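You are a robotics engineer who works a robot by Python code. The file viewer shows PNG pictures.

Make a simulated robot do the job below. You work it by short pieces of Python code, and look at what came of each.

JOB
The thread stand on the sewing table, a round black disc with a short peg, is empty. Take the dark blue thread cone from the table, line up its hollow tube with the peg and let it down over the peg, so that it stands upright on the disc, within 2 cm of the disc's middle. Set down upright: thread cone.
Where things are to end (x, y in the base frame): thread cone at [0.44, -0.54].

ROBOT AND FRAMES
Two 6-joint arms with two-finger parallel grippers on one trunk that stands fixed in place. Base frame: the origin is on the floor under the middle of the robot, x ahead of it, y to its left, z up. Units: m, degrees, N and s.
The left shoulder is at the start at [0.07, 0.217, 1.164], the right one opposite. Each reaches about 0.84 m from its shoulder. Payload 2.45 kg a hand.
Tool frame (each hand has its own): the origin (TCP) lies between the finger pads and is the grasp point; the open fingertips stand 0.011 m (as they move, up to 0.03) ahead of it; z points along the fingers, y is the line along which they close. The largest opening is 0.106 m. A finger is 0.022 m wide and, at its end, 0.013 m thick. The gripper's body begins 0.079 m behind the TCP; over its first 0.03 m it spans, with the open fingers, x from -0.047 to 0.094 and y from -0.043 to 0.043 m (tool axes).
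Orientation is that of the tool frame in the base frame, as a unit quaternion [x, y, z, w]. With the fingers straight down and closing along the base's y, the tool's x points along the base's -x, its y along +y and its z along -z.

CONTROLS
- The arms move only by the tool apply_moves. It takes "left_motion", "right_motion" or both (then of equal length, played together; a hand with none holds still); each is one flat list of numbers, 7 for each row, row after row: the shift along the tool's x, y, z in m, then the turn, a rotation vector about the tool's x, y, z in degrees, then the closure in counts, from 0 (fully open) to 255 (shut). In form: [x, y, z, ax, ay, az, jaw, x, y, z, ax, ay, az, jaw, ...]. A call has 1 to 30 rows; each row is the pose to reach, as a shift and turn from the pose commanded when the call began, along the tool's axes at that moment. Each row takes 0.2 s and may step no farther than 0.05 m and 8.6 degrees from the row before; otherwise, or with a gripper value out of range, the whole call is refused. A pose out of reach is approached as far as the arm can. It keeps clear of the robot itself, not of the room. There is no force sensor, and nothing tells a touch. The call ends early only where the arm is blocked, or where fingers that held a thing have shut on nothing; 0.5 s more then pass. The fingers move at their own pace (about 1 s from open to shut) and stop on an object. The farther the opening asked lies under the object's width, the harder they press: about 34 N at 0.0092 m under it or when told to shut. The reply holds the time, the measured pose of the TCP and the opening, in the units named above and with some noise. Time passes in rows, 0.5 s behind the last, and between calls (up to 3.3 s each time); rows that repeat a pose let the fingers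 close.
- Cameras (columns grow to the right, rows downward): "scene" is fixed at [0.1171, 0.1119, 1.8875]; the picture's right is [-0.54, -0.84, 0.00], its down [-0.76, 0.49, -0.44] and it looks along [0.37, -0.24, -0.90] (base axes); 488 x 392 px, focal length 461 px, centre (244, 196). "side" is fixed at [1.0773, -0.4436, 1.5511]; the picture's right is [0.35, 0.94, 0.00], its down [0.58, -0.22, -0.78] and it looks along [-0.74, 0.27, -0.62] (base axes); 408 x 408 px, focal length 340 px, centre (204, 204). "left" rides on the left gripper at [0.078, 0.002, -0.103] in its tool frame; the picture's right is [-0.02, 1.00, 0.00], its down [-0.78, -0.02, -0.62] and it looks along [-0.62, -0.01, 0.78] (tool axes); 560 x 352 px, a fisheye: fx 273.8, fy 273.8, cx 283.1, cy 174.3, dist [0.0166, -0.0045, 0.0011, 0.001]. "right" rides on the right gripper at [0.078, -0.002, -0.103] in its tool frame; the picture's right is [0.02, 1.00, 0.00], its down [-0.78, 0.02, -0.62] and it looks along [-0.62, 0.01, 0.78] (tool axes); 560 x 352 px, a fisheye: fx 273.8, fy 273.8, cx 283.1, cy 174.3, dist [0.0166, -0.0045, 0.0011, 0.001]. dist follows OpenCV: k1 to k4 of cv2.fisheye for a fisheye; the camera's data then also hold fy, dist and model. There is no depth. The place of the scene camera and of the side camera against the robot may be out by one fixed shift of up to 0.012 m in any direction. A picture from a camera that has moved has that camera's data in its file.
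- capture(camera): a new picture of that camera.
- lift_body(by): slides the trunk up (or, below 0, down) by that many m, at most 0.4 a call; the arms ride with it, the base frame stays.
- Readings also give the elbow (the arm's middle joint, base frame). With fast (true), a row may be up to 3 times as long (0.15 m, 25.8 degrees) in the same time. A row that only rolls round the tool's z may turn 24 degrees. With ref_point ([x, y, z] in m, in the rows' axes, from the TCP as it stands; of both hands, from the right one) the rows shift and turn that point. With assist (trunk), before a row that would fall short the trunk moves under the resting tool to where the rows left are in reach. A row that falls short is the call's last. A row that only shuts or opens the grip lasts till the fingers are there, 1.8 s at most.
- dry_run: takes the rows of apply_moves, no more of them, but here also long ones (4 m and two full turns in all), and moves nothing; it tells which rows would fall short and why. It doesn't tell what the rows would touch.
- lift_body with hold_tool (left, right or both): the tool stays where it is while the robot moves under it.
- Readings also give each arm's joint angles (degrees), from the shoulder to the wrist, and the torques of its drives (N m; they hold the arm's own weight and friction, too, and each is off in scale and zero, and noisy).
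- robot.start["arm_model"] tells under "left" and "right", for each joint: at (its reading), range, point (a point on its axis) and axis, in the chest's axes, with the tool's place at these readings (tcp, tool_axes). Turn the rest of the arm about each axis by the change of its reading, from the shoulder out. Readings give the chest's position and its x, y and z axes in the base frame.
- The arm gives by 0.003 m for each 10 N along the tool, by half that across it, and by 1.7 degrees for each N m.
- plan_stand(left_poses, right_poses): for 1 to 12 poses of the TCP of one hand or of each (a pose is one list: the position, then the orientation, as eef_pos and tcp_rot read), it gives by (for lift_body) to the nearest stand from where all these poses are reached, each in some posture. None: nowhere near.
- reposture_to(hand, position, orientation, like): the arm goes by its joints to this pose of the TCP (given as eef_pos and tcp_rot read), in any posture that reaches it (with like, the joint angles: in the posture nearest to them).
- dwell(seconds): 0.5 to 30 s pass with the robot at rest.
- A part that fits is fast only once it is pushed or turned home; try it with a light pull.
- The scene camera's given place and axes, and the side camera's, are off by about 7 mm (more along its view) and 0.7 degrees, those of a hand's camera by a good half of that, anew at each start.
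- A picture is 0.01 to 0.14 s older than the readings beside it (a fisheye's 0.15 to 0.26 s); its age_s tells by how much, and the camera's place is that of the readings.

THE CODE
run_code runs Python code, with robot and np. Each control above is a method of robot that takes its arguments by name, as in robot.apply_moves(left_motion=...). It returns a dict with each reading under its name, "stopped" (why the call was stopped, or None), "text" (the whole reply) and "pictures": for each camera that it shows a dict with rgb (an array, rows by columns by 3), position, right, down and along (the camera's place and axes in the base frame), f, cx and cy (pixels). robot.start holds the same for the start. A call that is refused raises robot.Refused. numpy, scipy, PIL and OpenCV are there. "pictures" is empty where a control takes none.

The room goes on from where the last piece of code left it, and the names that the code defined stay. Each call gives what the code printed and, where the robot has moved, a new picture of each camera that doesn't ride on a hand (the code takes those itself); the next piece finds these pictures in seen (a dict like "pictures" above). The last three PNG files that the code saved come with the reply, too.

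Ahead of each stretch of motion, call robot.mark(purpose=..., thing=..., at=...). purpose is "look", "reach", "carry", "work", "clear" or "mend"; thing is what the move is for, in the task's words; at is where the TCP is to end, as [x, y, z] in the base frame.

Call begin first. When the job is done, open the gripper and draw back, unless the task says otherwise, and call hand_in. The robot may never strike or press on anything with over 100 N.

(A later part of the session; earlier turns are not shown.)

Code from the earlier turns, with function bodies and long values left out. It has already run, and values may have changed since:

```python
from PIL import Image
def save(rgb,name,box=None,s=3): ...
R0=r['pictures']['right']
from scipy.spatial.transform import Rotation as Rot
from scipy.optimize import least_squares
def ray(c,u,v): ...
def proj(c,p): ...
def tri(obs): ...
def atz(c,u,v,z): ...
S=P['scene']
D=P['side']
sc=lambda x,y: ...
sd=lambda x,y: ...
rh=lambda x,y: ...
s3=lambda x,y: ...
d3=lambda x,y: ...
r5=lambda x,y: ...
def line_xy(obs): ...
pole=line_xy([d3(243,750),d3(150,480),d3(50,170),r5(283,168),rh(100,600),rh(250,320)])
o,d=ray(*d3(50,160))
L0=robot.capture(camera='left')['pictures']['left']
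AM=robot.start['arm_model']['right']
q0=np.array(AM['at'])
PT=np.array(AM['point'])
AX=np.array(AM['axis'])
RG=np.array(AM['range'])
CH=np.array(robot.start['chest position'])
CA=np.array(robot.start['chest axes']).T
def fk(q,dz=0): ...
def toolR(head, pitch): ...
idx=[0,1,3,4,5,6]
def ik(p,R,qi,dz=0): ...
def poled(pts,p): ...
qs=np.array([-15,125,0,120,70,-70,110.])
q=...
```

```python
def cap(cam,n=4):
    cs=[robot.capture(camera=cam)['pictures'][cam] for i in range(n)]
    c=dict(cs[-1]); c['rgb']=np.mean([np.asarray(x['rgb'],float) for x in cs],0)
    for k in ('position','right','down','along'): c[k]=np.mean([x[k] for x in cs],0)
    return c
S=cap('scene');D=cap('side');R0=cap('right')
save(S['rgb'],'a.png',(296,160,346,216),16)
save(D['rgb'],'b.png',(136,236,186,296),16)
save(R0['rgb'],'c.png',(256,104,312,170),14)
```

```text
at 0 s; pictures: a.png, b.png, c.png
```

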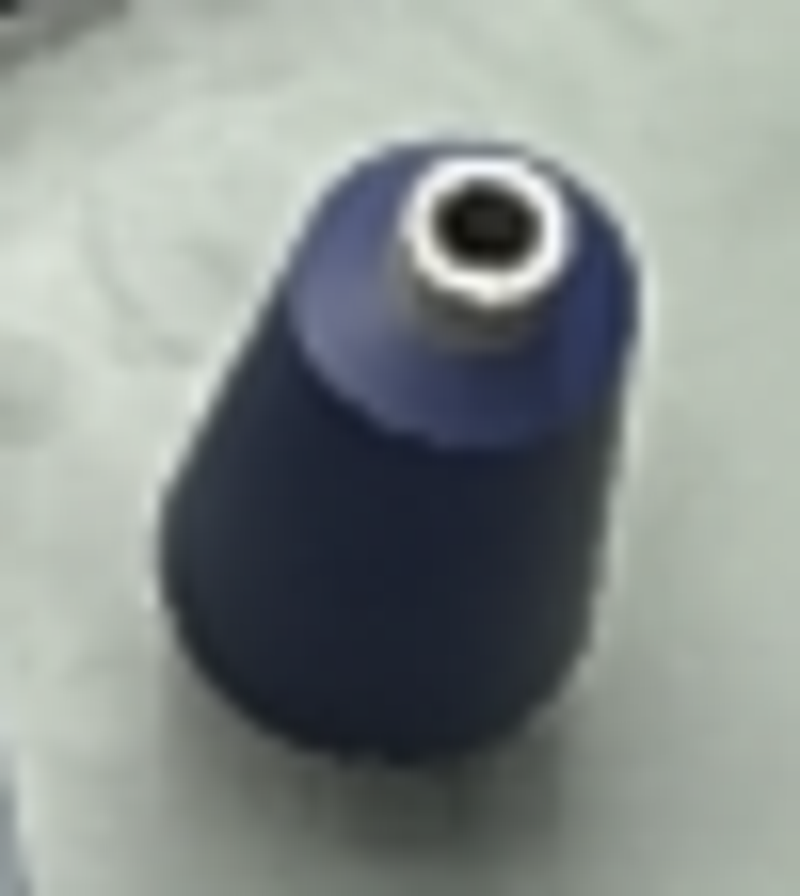

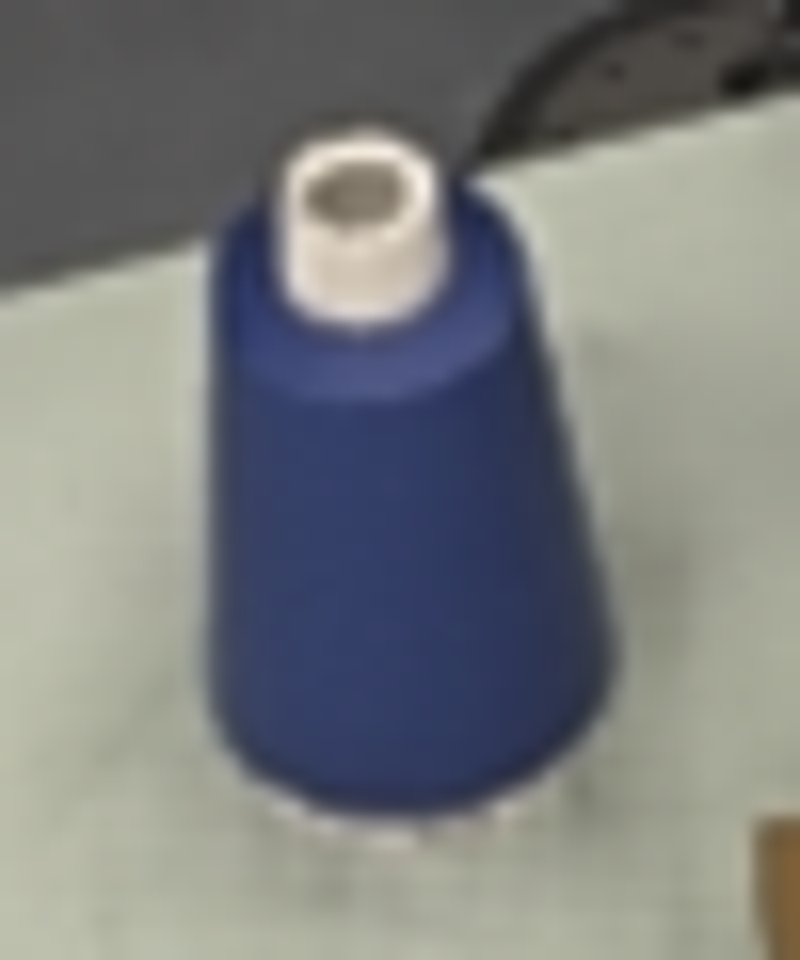

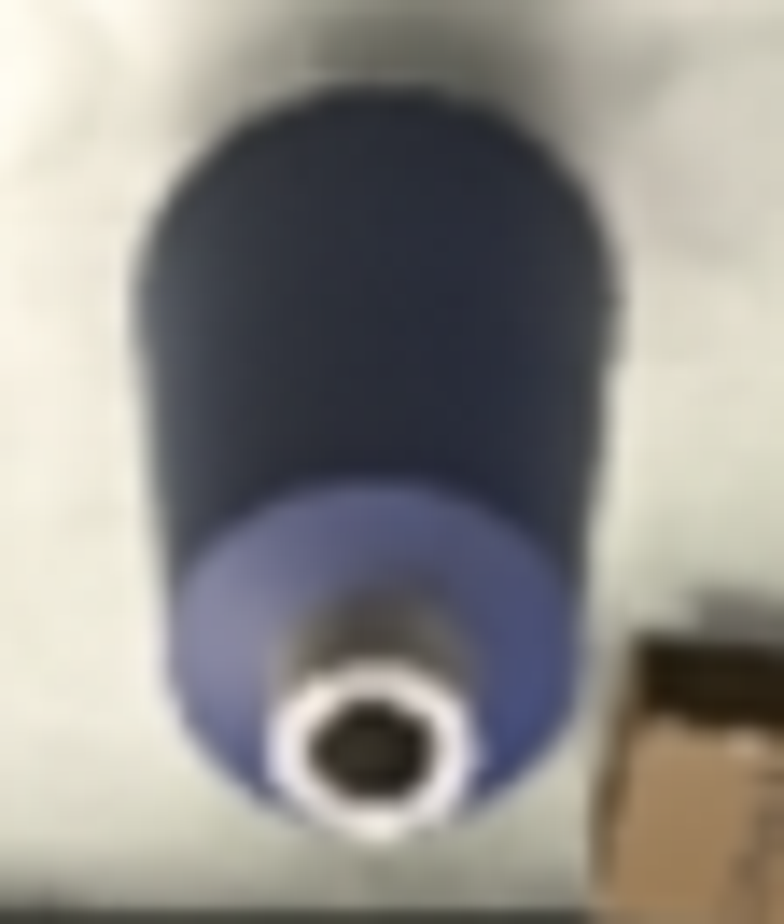

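```python
from scipy.interpolate import PchipInterpolator
last=robot.capture(camera='right')
cmd_p=np.array(last['right_eef_pos']);cmd_R=Rot.from_quat(last['right_tcp_rot']).as_matrix()
print(cmd_p,last['right_tcp_rot'])
def path(W,n,ts=None,ease=True):
    W=np.array(W,float)
    if ts is None:
        d=np.linalg.norm(np.diff(W[:,:5]*[1,1,1,.003,.003],axis=0),axis=1); ts=np.r_[0,np.cumsum(d)]
    ts=np.array(ts)/ts[-1]
    s=np.arange(1,n+1)/n
    if ease: s=0.4*s+0.6*(3*s**2-2*s**3)
    return PchipInterpolator(ts,W)(s)
def rows(Wp):
    out=[]
    for w in Wp:
        out+=list(cmd_R.T@(w[:3]-cmd_p))+list(np.degrees(Rot.from_matrix(cmd_R.T@toolR(w[3],w[4])).as_rotvec()))+[float(round(w[5]))]
    return [float(x) for x in out]
def check(Wp,q=None):
    q=np.array(last['right_joint angles']) if q is None else q
    dz=last['chest position'][2]-CH[2]
    for w in Wp:
        q,e=ik(w[:3],toolR(w[3],w[4]),q,dz);a,b,pts=fk(q,dz)
        print(w,np.round(q),round(e,1),'pole',round(poled(pts,a),3))
    return q
def go(Wp):
    global cmd_p,cmd_R,last,cur
    Wp=np.array(Wp,float)
    r=robot.apply_moves(right_motion=rows(Wp));last=r
    cmd_p=Wp[-1,:3].copy();cmd_R=toolR(*Wp[-1,3:5]);cur=Wp[-1].copy()
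    Rm=Rot.from_quat(r['right_tcp_rot']).as_matrix()
    print('stopped',r['stopped'],'t',r['t'],'pos',r['right_eef_pos'],'err mm',(np.array(r['right_eef_pos'])-cmd_p)*1000,'rot err',np.degrees(Rot.from_matrix(Rm@cmd_R.T).as_rotvec()),'gap',r['right_finger_gap'])
    print(r['right_joint angles'],r['right_joint torques'],r['chest position'])
    return r
W1=path([[*cmd_p,0,90,0],[.375,-.35,1.09,-20,71,25],[.443,-.343,.965,-31,56,45]],11)
q=check(W1)
q=check(path([W1[-1],[.455,-.341,.915,-24,56,45],[.455,-.341,.872,-20,56,45]],5),q)
print(robot.dry_run(right_motion=rows(W1))['text'])
```

```text
Traceback (most recent call last):
  File "code7", line 4, in <module>
    cmd_p=np.array(last['right_eef_pos']);cmd_R=Rot.from_quat(last['right_tcp_rot']).as_matrix()
                   ~~~~^^^^^^^^^^^^^^^^^
KeyError: 'right_eef_pos'
at 0 s; pictures: none, as the robot has not moved
```

```python
print(last['text'])
last=robot.start
cmd_p=np.array(last['right_eef_pos']);cmd_R=Rot.from_quat(last['right_tcp_rot']).as_matrix()
def path(W,n,ts=None,ease=True):
    W=np.array(W,float)
    if ts is None:
        d=np.linalg.norm(np.diff(W[:,:5]*[1,1,1,.003,.003],axis=0),axis=1); ts=np.r_[0,np.cumsum(d)]
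    ts=np.array(ts)/ts[-1]
    s=np.arange(1,n+1)/n
    if ease: s=0.4*s+0.6*(3*s**2-2*s**3)
    return PchipInterpolator(ts,W)(s)
def rows(Wp):
    out=[]
    for w in Wp:
        out+=list(cmd_R.T@(w[:3]-cmd_p))+list(np.degrees(Rot.from_matrix(cmd_R.T@toolR(w[3],w[4])).as_rotvec()))+[float(round(w[5]))]
    return [float(x) for x in out]
def check(Wp,q=None):
    q=np.array(last['right_joint angles']) if q is None else q
    dz=last['chest position'][2]-CH[2]
    for w in Wp:
        q,e=ik(w[:3],toolR(w[3],w[4]),q,dz);a,b,pts=fk(q,dz)
        print(w,np.round(q),round(e,1),'pole',round(poled(pts,a),3))
    return q
def go(Wp):
    global cmd_p,cmd_R,last,cur
    Wp=np.array(Wp,float)
    r=robot.apply_moves(right_motion=rows(Wp));last=r
    cmd_p=Wp[-1,:3].copy();cmd_R=toolR(*Wp[-1,3:5]);cur=Wp[-1].copy()
    Rm=Rot.from_quat(r['right_tcp_rot']).as_matrix()
    print('stopped',r['stopped'],'t',r['t'],'pos',r['right_eef_pos'],'err mm',(np.array(r['right_eef_pos'])-cmd_p)*1000,'rot err',np.degrees(Rot.from_matrix(Rm@cmd_R.T).as_rotvec()),'gap',r['right_finger_gap'])
    print(r['right_joint angles'],r['right_joint torques'],r['chest position'])
    return r
W1=path([[*cmd_p,0,90,0],[.375,-.35,1.09,-20,71,25],[.443,-.343,.965,-31,56,45]],11)
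q=check(W1)
q=check(path([W1[-1],[.455,-.341,.915,-24,56,45],[.455,-.341,.872,-20,56,45]],5),q)
print(robot.dry_run(right_motion=rows(W1))['text'])
```

```text
taken
[ 0.277 -0.347  1.186 -2.248 88.104  2.481] [  43.  106.    0.  125.  127. -115.   40.] 0.0 pole 0.203
[ 0.294 -0.348  1.173 -5.467 85.327  6.12 ] [  43.  100.    0.  126.  122. -115.   45.] 1.9 pole 0.197
[ 0.315 -0.349  1.156 -9.287 81.906 10.611] [  42.   94.    0.  128.  114. -115.   50.] 5.3 pole 0.189
[  0.337  -0.35    1.135 -13.337  78.074  15.653] [  39.   90.    0.  129.  106. -114.   55.] 9.3 pole 0.182
[  0.359  -0.35    1.11  -17.272  74.052  20.961] [  33.   90.    0.  131.   99. -108.   59.] 12.3 pole 0.18
[  0.38   -0.35    1.083 -20.81   70.044  26.267] [  27.   90.    0.  134.   91. -102.   63.] 13.6 pole 0.179
[  0.398  -0.349   1.055 -23.94   66.231  31.331] [ 20.  90.   0. 136.  82. -97.  68.] 12.1 pole 0.179
[  0.415  -0.348   1.027 -26.585  62.776  35.932] [ 12.  90.   0. 137.  73. -91.  73.] 8.0 pole 0.179
[  0.427  -0.346   1.001 -28.651  59.829  39.868] [  5.  90.   0. 139.  65. -87.  77.] 2.0 pole 0.18
[  0.437  -0.344   0.98  -30.115  57.527  42.951] [   6.   67.    0.  139.   46. -102.   68.] 0.0 pole 0.185
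[  0.443  -0.343   0.965 -31.     56.     45.   ] [   5.   56.    0.  138.   35. -106.   62.] 0.0 pole 0.196
[  0.448  -0.342   0.953 -28.984  56.     45.   ] [   3.   56.    0.  137.   35. -102.   61.] 0.0 pole 0.197
[  0.453  -0.341   0.932 -26.052  56.     45.   ] [ -1.  55.   0. 136.  33. -97.  58.] 0.0 pole 0.199
[  0.455  -0.341   0.908 -23.242  56.     45.   ] [ -5.  56.   0. 135.  32. -91.  56.] 0.0 pole 0.2
[  0.455  -0.341   0.886 -21.127  56.     45.   ] [ -9.  56.   0. 133.  30. -86.  54.] 0.0 pole 0.202
[  0.455  -0.341   0.872 -20.     56.     45.   ] [-11.  54.   0. 132.  28. -84.  52.] 0.0 pole 0.204
right hand would fall short: row 3, 4, 5, 6, 7, 8, 9, 10, 11 (row 3: joint 5 at its end (1 is at the shoulder); short by 0.018 m and 4.0 degrees; another posture of the arm reaches the last pose; with assist the robot looks for a place from which the rows are in reach)
at 0 s; pictures: scene, side
```

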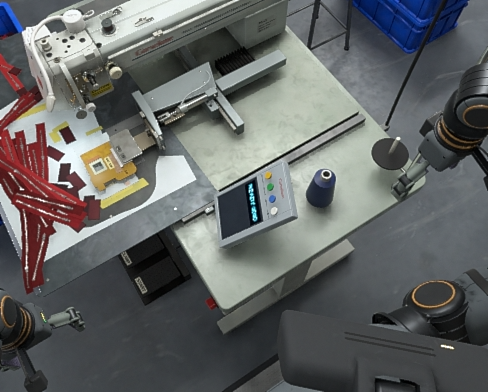

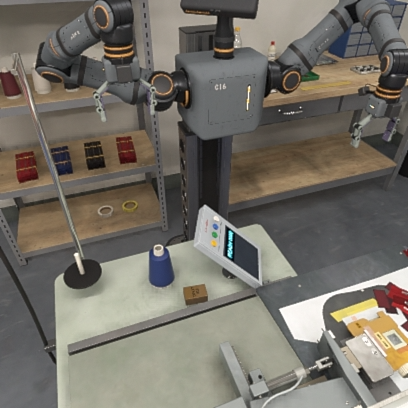

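```python
def poses(Wp): return [(np.array(w[:3]),toolR(w[3],w[4]),w[5]) for w in Wp]
def rowsP(PS):
    out=[]
    for p,R,j in PS:
        out+=list(cmd_R.T@(p-cmd_p))+list(np.degrees(Rot.from_matrix(cmd_R.T@R).as_rotvec()))+[float(round(j))]
    return [float(x) for x in out]
def goP(PS):
    global cmd_p,cmd_R,last
    r=robot.apply_moves(right_motion=rowsP(PS));last=r
    cmd_p=PS[-1][0].copy();cmd_R=PS[-1][1].copy()
    Rm=Rot.from_quat(r['right_tcp_rot']).as_matrix()
    print('stopped',r['stopped'],'t',r['t'],'pos',r['right_eef_pos'],'err mm',(np.array(r['right_eef_pos'])-cmd_p)*1000,'rot err',np.degrees(Rot.from_matrix(Rm@cmd_R.T).as_rotvec()),'gap',r['right_finger_gap'])
    print(r['right_joint angles'],r['right_joint torques'],r['chest position'])
    return r
Wpre=np.array([.443,-.343,.965,-33,56,45])
qpre,e=ik(Wpre[:3],toolR(*Wpre[3:5]),qs);print(qpre,e)
n=12;s=np.arange(1,n+1)/n;s=0.4*s+0.6*(3*s**2-2*s**3)
PS=[];off=cmd_p-fk(q0)[0]
for t in s:
    p,R,pts=fk(q0+(qpre-q0)*t);R=Rot.from_matrix(R).as_matrix();PS.append((p+off*(1-t),R,45*t));print(p,R[:,2],R[:,1],poled(pts,p).round(3))
W2=path([Wpre,[.455,-.341,.915,-26,56,45],[.455,-.341,.872,-21,56,45]],5)
q=check(W2,qpre)
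W3=path([W2[-1],[.455,-.345,.93,-28,56,45],[.457,-.375,1.0,-40,56,45],[.46,-.425,1.04,-56,56,45],[.452,-.485,1.05,-78,56,45],[.433,-.535,1.05,-106,56,45]],16)
q=check(W3,q)
print(robot.dry_run(right_motion=rowsP(PS+poses(W2)+poses(W3[1::2])+poses([[.433,-.535,.955,-106,56,45]])))['text'])
```

```text
[-14.672 129.512   0.    137.876  63.568 -53.611 107.396] 7.585730057551497e-12
[ 0.277 -0.349  1.187] [ 0.021 -0.032 -0.999] [ 0.078  0.996 -0.031] 0.208
[ 0.296 -0.354  1.173] [ 0.048 -0.08  -0.996] [ 0.185  0.98  -0.07 ] 0.205
[ 0.318 -0.362  1.156] [ 0.081 -0.144 -0.986] [ 0.302  0.947 -0.113] 0.202
[ 0.341 -0.371  1.135] [ 0.122 -0.217 -0.969] [ 0.412  0.899 -0.149] 0.199
[ 0.365 -0.379  1.114] [ 0.17  -0.291 -0.942] [ 0.504  0.847 -0.171] 0.198
[ 0.387 -0.385  1.091] [ 0.224 -0.353 -0.908] [ 0.568  0.804 -0.172] 0.197
[ 0.407 -0.387  1.068] [ 0.283 -0.394 -0.875] [ 0.605  0.781 -0.156] 0.196
[ 0.423 -0.383  1.044] [ 0.341 -0.409 -0.847] [ 0.616  0.777 -0.127] 0.195
[ 0.435 -0.375  1.02 ] [ 0.392 -0.398 -0.829] [ 0.607  0.789 -0.092] 0.194
[ 0.441 -0.364  0.997] [ 0.431 -0.37  -0.823] [ 0.587  0.808 -0.055] 0.193
[ 0.443 -0.352  0.979] [ 0.456 -0.335 -0.825] [ 0.563  0.826 -0.023] 0.191
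[ 0.443 -0.343  0.965] [ 0.469 -0.305 -0.829] [ 0.545  0.839 -0.   ] 0.189
[  0.448  -0.342   0.952 -31.092  56.     45.   ] [-18. 130.   0. 137.  60. -52. 108.] 0.0 pole 0.183
[  0.453  -0.341   0.932 -28.164  56.     45.   ] [-22. 130.   0. 136.  55. -49. 110.] 0.0 pole 0.175
[  0.455  -0.341   0.908 -25.073  56.     45.   ] [-27. 128.   0. 134.  48. -47. 111.] 0.0 pole 0.166
[  0.455  -0.341   0.886 -22.509  56.     45.   ] [-32. 127.   0. 133.  42. -46. 113.] 0.0 pole 0.16
[  0.455  -0.341   0.872 -21.     56.     45.   ] [-35. 128.   0. 132.  38. -44. 115.] 0.0 pole 0.156
[  0.455  -0.341   0.885 -22.367  56.     45.   ] [-32. 127.   0. 133.  42. -46. 113.] 0.0 pole 0.159
[  0.455  -0.342   0.902 -24.379  56.     45.   ] [-28. 127.   0. 134.  47. -47. 110.] 0.0 pole 0.164
[  0.455  -0.344   0.923 -27.058  56.     45.   ] [-24. 127.   0. 135.  52. -49. 108.] 0.0 pole 0.17
[  0.455  -0.349   0.947 -30.4    56.     45.   ] [-19. 128.   0. 135.  59. -51. 106.] 0.0 pole 0.177
[  0.456  -0.359   0.973 -34.406  56.     45.   ] [-14. 128.   0. 134.  66. -54. 103.] 0.0 pole 0.181
[  0.457  -0.373   0.997 -39.217  56.     45.   ] [-10. 128.   0. 133.  72. -57. 101.] 0.0 pole 0.183
[  0.458  -0.39    1.018 -45.112  56.     45.   ] [ -7. 129.   0. 130.  78. -60. 100.] 0.0 pole 0.181
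[  0.46   -0.413   1.035 -52.039  56.     45.   ] [ -6. 130.   0. 126.  82. -63. 101.] 0.0 pole 0.174
[  0.46   -0.435   1.043 -59.468  56.     45.   ] [ -7. 131.   0. 122.  85. -66. 103.] 0.0 pole 0.164
[  0.457  -0.458   1.047 -67.348  56.     45.   ] [ -8. 131.   0. 118.  87. -69. 106.] 0.0 pole 0.152
[  0.453  -0.479   1.05  -75.331  56.     45.   ] [-10. 131.   0. 114.  89. -72. 109.] 0.0 pole 0.141
[  0.449  -0.496   1.05  -83.038  56.     45.   ] [-13. 132.   0. 110.  92. -74. 112.] 0.0 pole 0.13
[  0.445  -0.51    1.05  -90.267  56.     45.   ] [-15. 133.   0. 107.  94. -76. 115.] 0.0 pole 0.121
[  0.44   -0.521   1.05  -96.716  56.     45.   ] [-17. 133.   0. 103.  96. -78. 118.] 0.0 pole 0.113
[   0.436   -0.529    1.05  -102.065   56.      45.   ] [-18. 134.   0. 100.  98. -80. 121.] 0.0 pole 0.106
[   0.433   -0.535    1.05  -106.      56.      45.   ] [-19. 134.   0.  98. 100. -81. 122.] 0.0 pole 0.102
every row is in reach
at 0 s; pictures: scene, side
```

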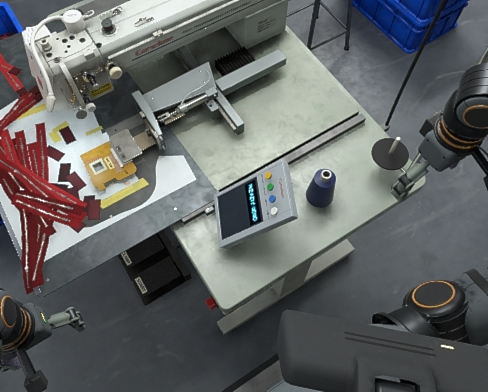

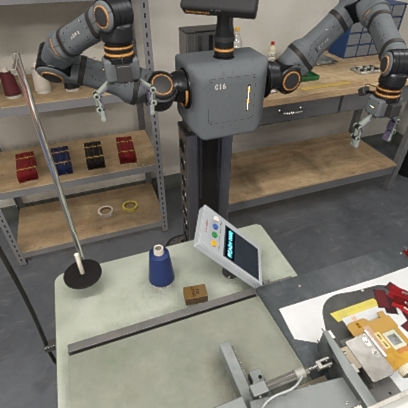

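```python
n=13;s=np.arange(1,n+1)/n;s=0.4*s+0.6*(3*s**2-2*s**3)
PS=[]
for t in s:
    p,R,pts=fk(q0+(qpre-q0)*t);R=Rot.from_matrix(R).as_matrix();PS.append((p+off*(1-t),R,45*t))
robot.mark(purpose='reach',thing='thread cone',at=[.455,-.341,.872])
r=goP(PS);cur=Wpre.copy();rd1=r
R1=cap('right');S1=cap('scene');D1=cap('side')
print({a:b for a,b in R1.items() if a!='rgb'})
save(R1['rgb'],'a.png',None,2.5);save(S1['rgb'],'b.png',(240,80,488,280),5);save(D1['rgb'],'c.png',(40,130,260,320),5)
```

```text
stopped None t 3.5 pos [0.4437, -0.3423, 0.9673] err mm [0.7 0.7 2.3] rot err [-0.003 -0.073 -0.032] gap 0.089
[-13.5, 128.5, 0.0, 138.3, 64.0, -54.7, 106.4] [8.57, 8.85, 0.39, -3.29, -0.71, -0.16, 0.1] [0.0019, -0.0003, 1.164]
{'position': array([ 0.34 , -0.278,  1.008]), 'right': array([ 0.53 ,  0.848, -0.012]), 'down': array([ 0.263, -0.151,  0.953]), 'along': array([ 0.806, -0.508, -0.303]), 'f': 273.8, 'cx': 283.1, 'cy': 174.3, 'fy': 273.8, 'dist': array([ 0.017, -0.004,  0.001,  0.001]), 'model': 'fisheye', 'age_s': 0.211}
at 4 s; pictures: scene, side, a.png, b.png, c.png
```

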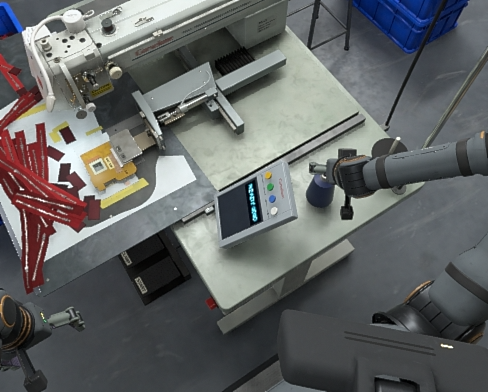

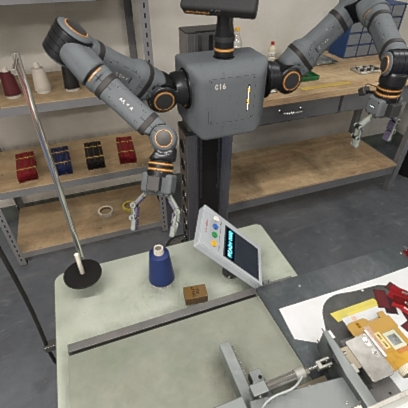

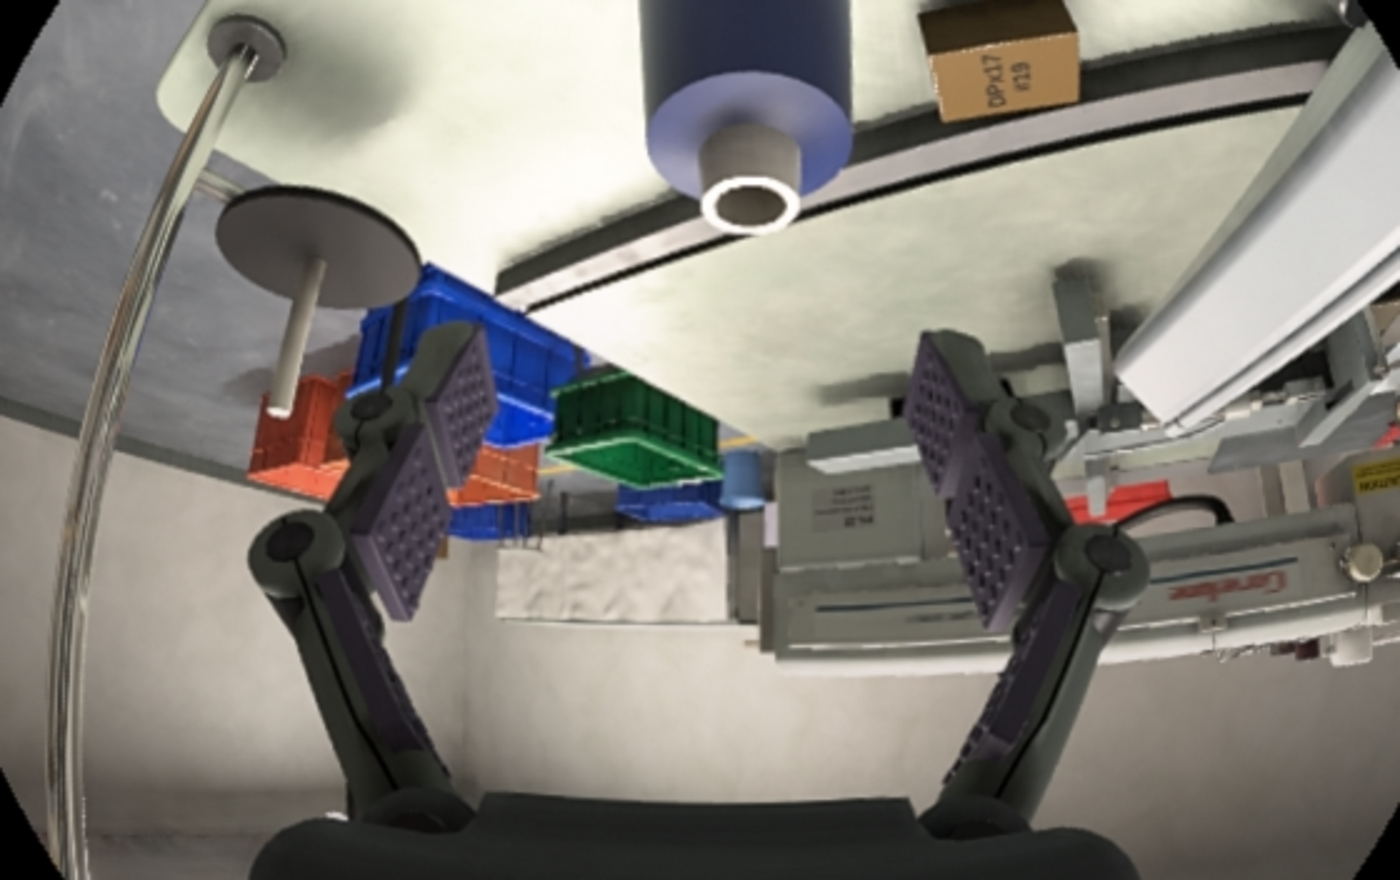

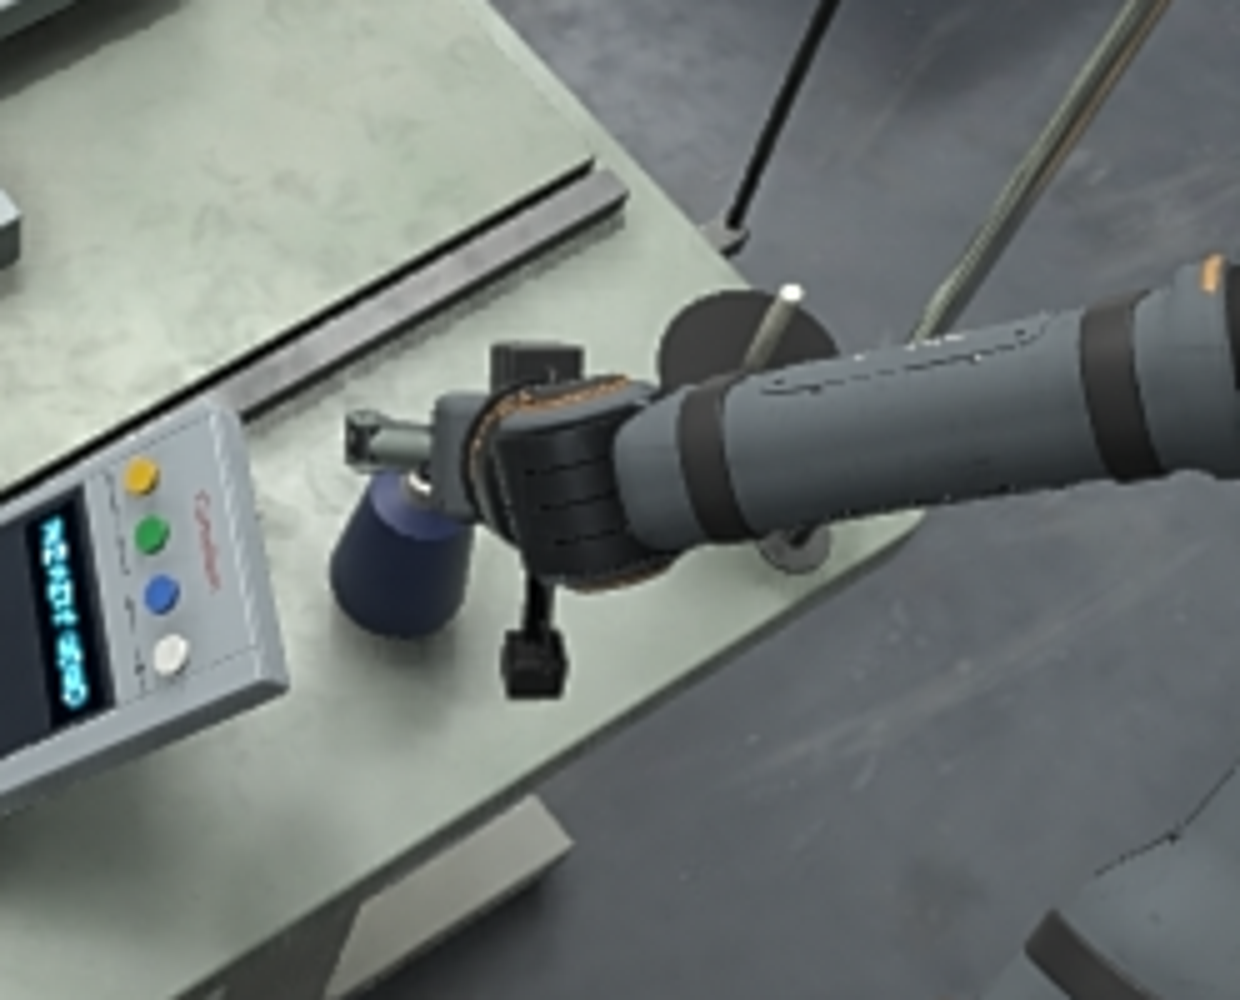

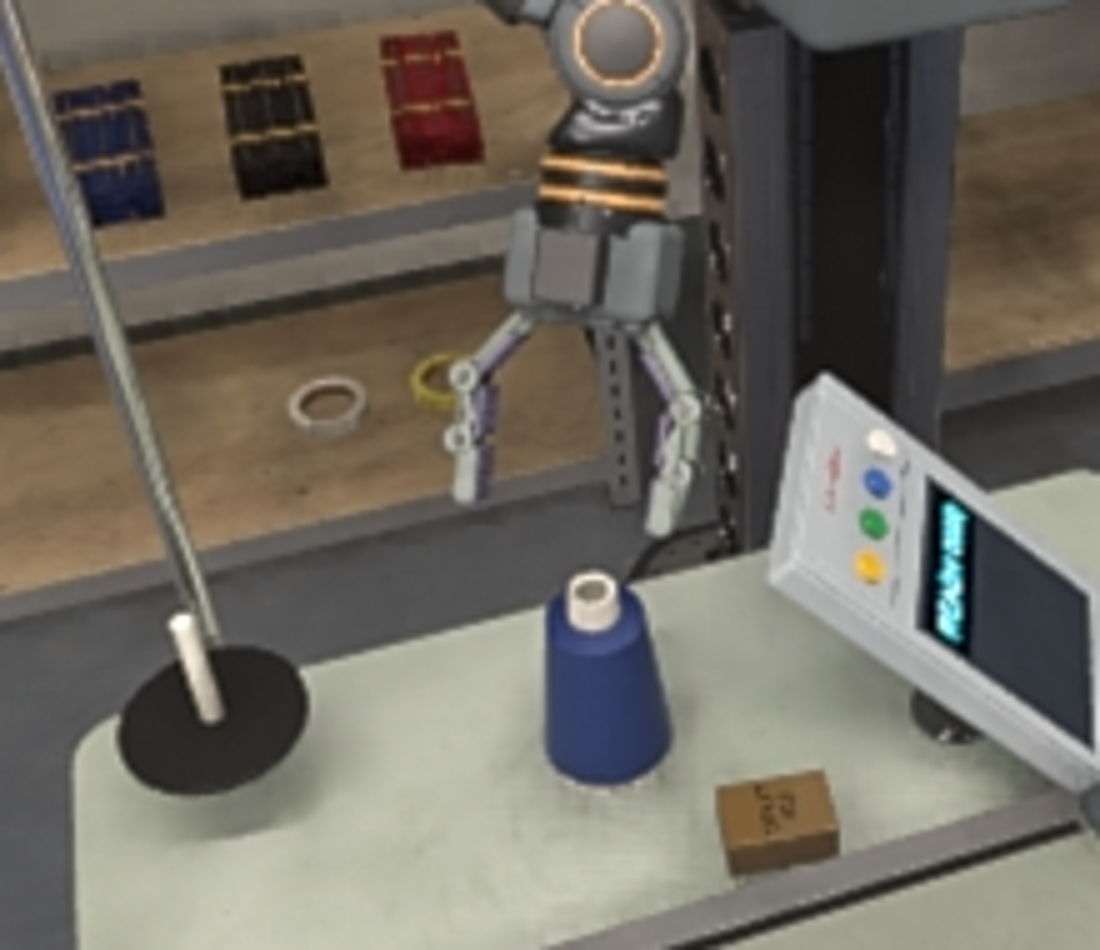

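```python
np.set_printoptions(precision=4,suppress=True,linewidth=160)
save(R1['rgb'],'a.png',(250,0,350,100),10);save(R1['rgb'],'b.png',(76,66,176,176),10)
save(R0['rgb'],'c.png',(150,66,210,160),12)
r1=lambda x,y:(R1,x/2.5-.5,y/2.5-.5)
c0=(R0,256+372/14-.5,104+749/14-.5)
print('cone top',tri([c0,r1(751,205)]))
print('peg base',tri([r5(247,405),r1(318,262)]))
print('pole foot',tri([r5(285,166),r1(245,53)]))
print('TCP px',proj(R1,np.array(rd1['right_eef_pos']))*2.5)
for sgn in (-1,1):
  for dx in (-.011,.011):
    print(proj(R1,np.array(rd1['right_eef_pos'])+cmd_R@[dx,sgn*.0445,.018])*2.5)
```

```text
cone top (array([ 0.4654, -0.3445,  0.901 ]), [np.float64(0.0003), np.float64(0.0003)])
peg base (array([ 0.4386, -0.5438,  0.8573]), [np.float64(0.0013), np.float64(0.0013)])
pole foot (array([ 0.3679, -0.5421,  0.7789]), [np.float64(0.0003), np.float64(0.0003)])
TCP px [710.7942 426.6911]
[510.8013 413.5166]
[495.8286 327.9245]
[906.2498 420.1214]
[925.516  335.8687]
at 4 s; pictures: a.png, b.png, c.png
```

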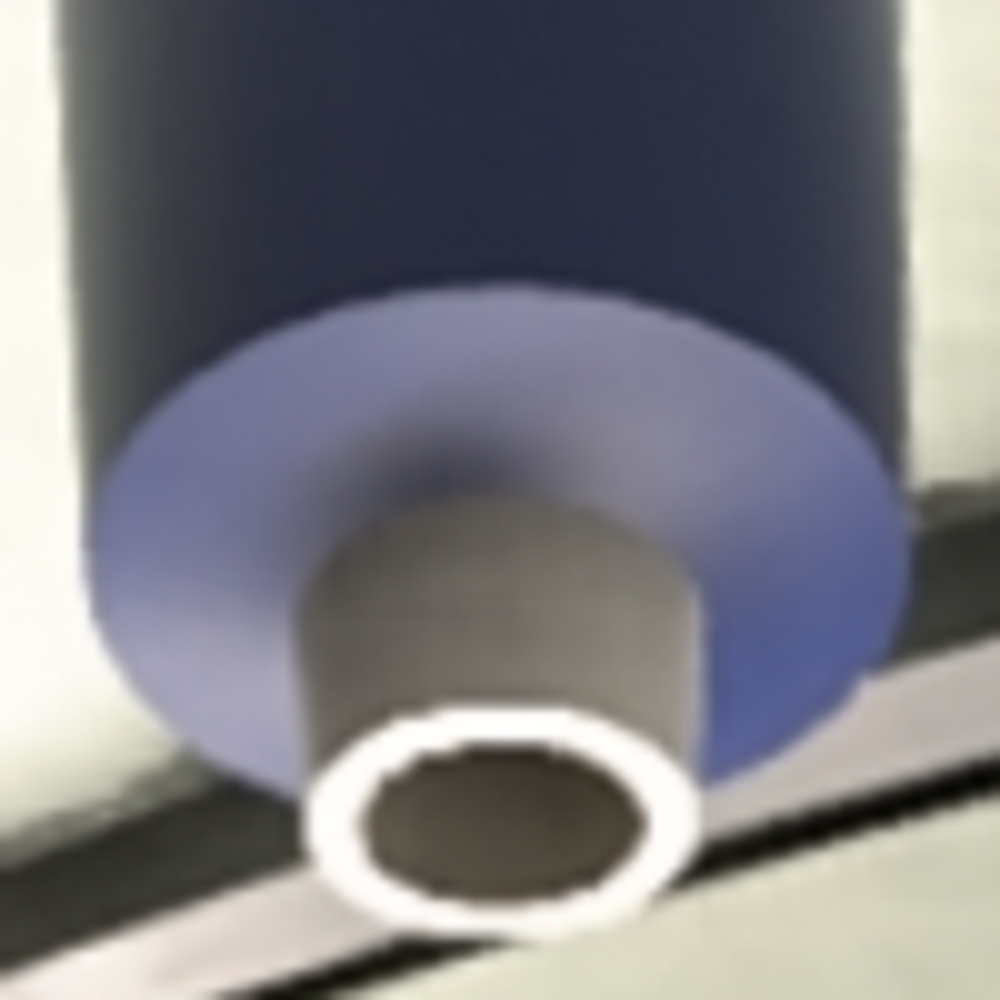

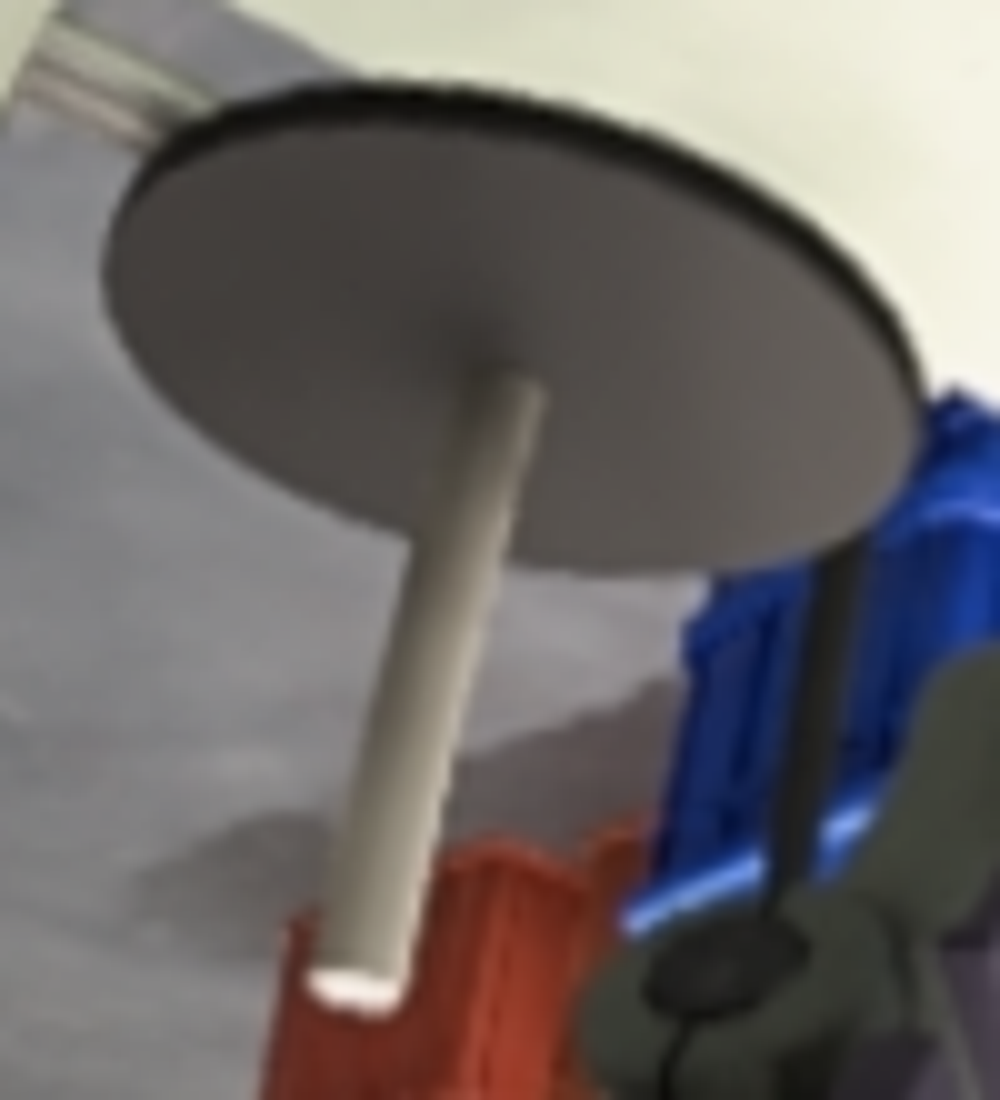

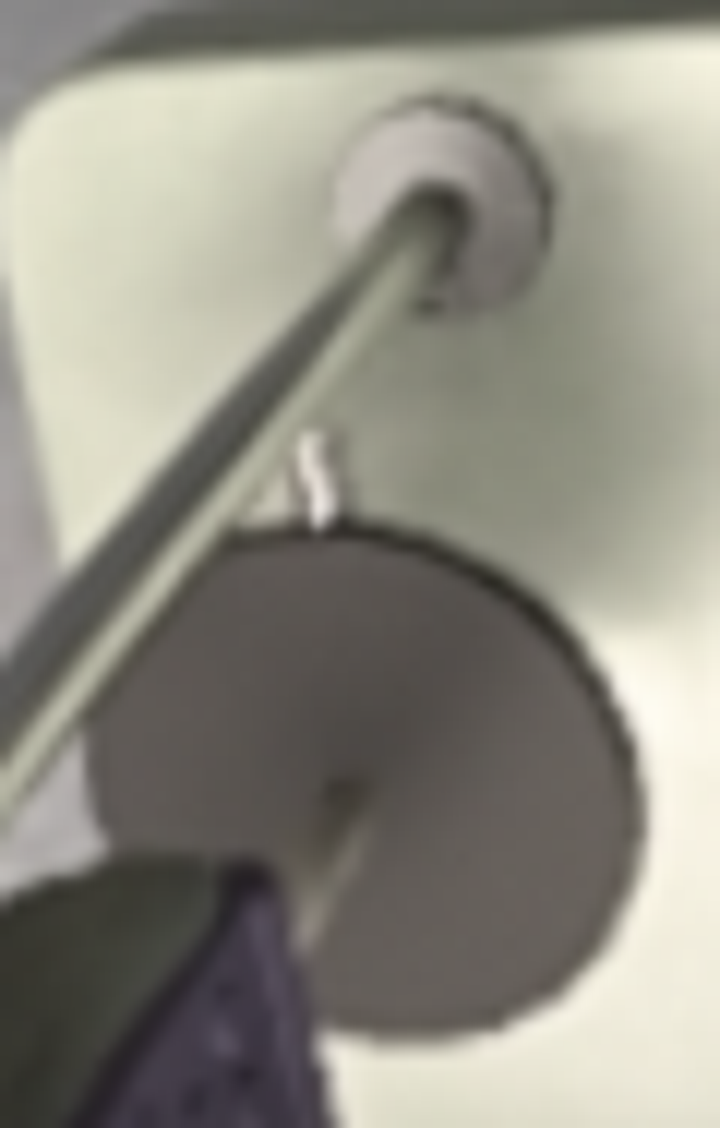

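```python
def mosaic(items,name,sz=500):
    n=len(items);cols=min(n,3);rws=(n+cols-1)//cols
    M=Image.new('RGB',(cols*sz,rws*sz))
    for i,(c,x,y,w) in enumerate(items):
        M.paste(Image.fromarray(np.asarray(c['rgb']).astype('uint8')).crop((x,y,x+w,y+w)).resize((sz,sz),Image.BICUBIC),((i%cols)*sz,(i//cols)*sz))
    M.save(name)
    def f(X,Y):
        i=int(Y//sz)*cols+int(X//sz);c,x,y,w=items[i]
        return (c,x+(X%sz)*w/sz-.5,y+(Y%sz)*w/sz-.5)
    return f
mA=mosaic([(R0,293,140,40),(R1,360,0,80),(D,176,275,40),(R1,185,90,50),(S,345,103,30),(D,55,333,30)],'a.png')
mB=mosaic([(R0,312,180,40),(R1,435,130,60),(D,185,230,30),(S,270,148,30),(R1,75,0,50),(S1,384,173,30)],'b.png')
mC=mosaic([(R0,290,208,40),(R1,405,95,60),(D,210,335,30),(S,223,112,30),(D1,122,190,65),(D,88,65,75)],'c.png')
```

```text
at 4 s; pictures: a.png, b.png, c.png
```

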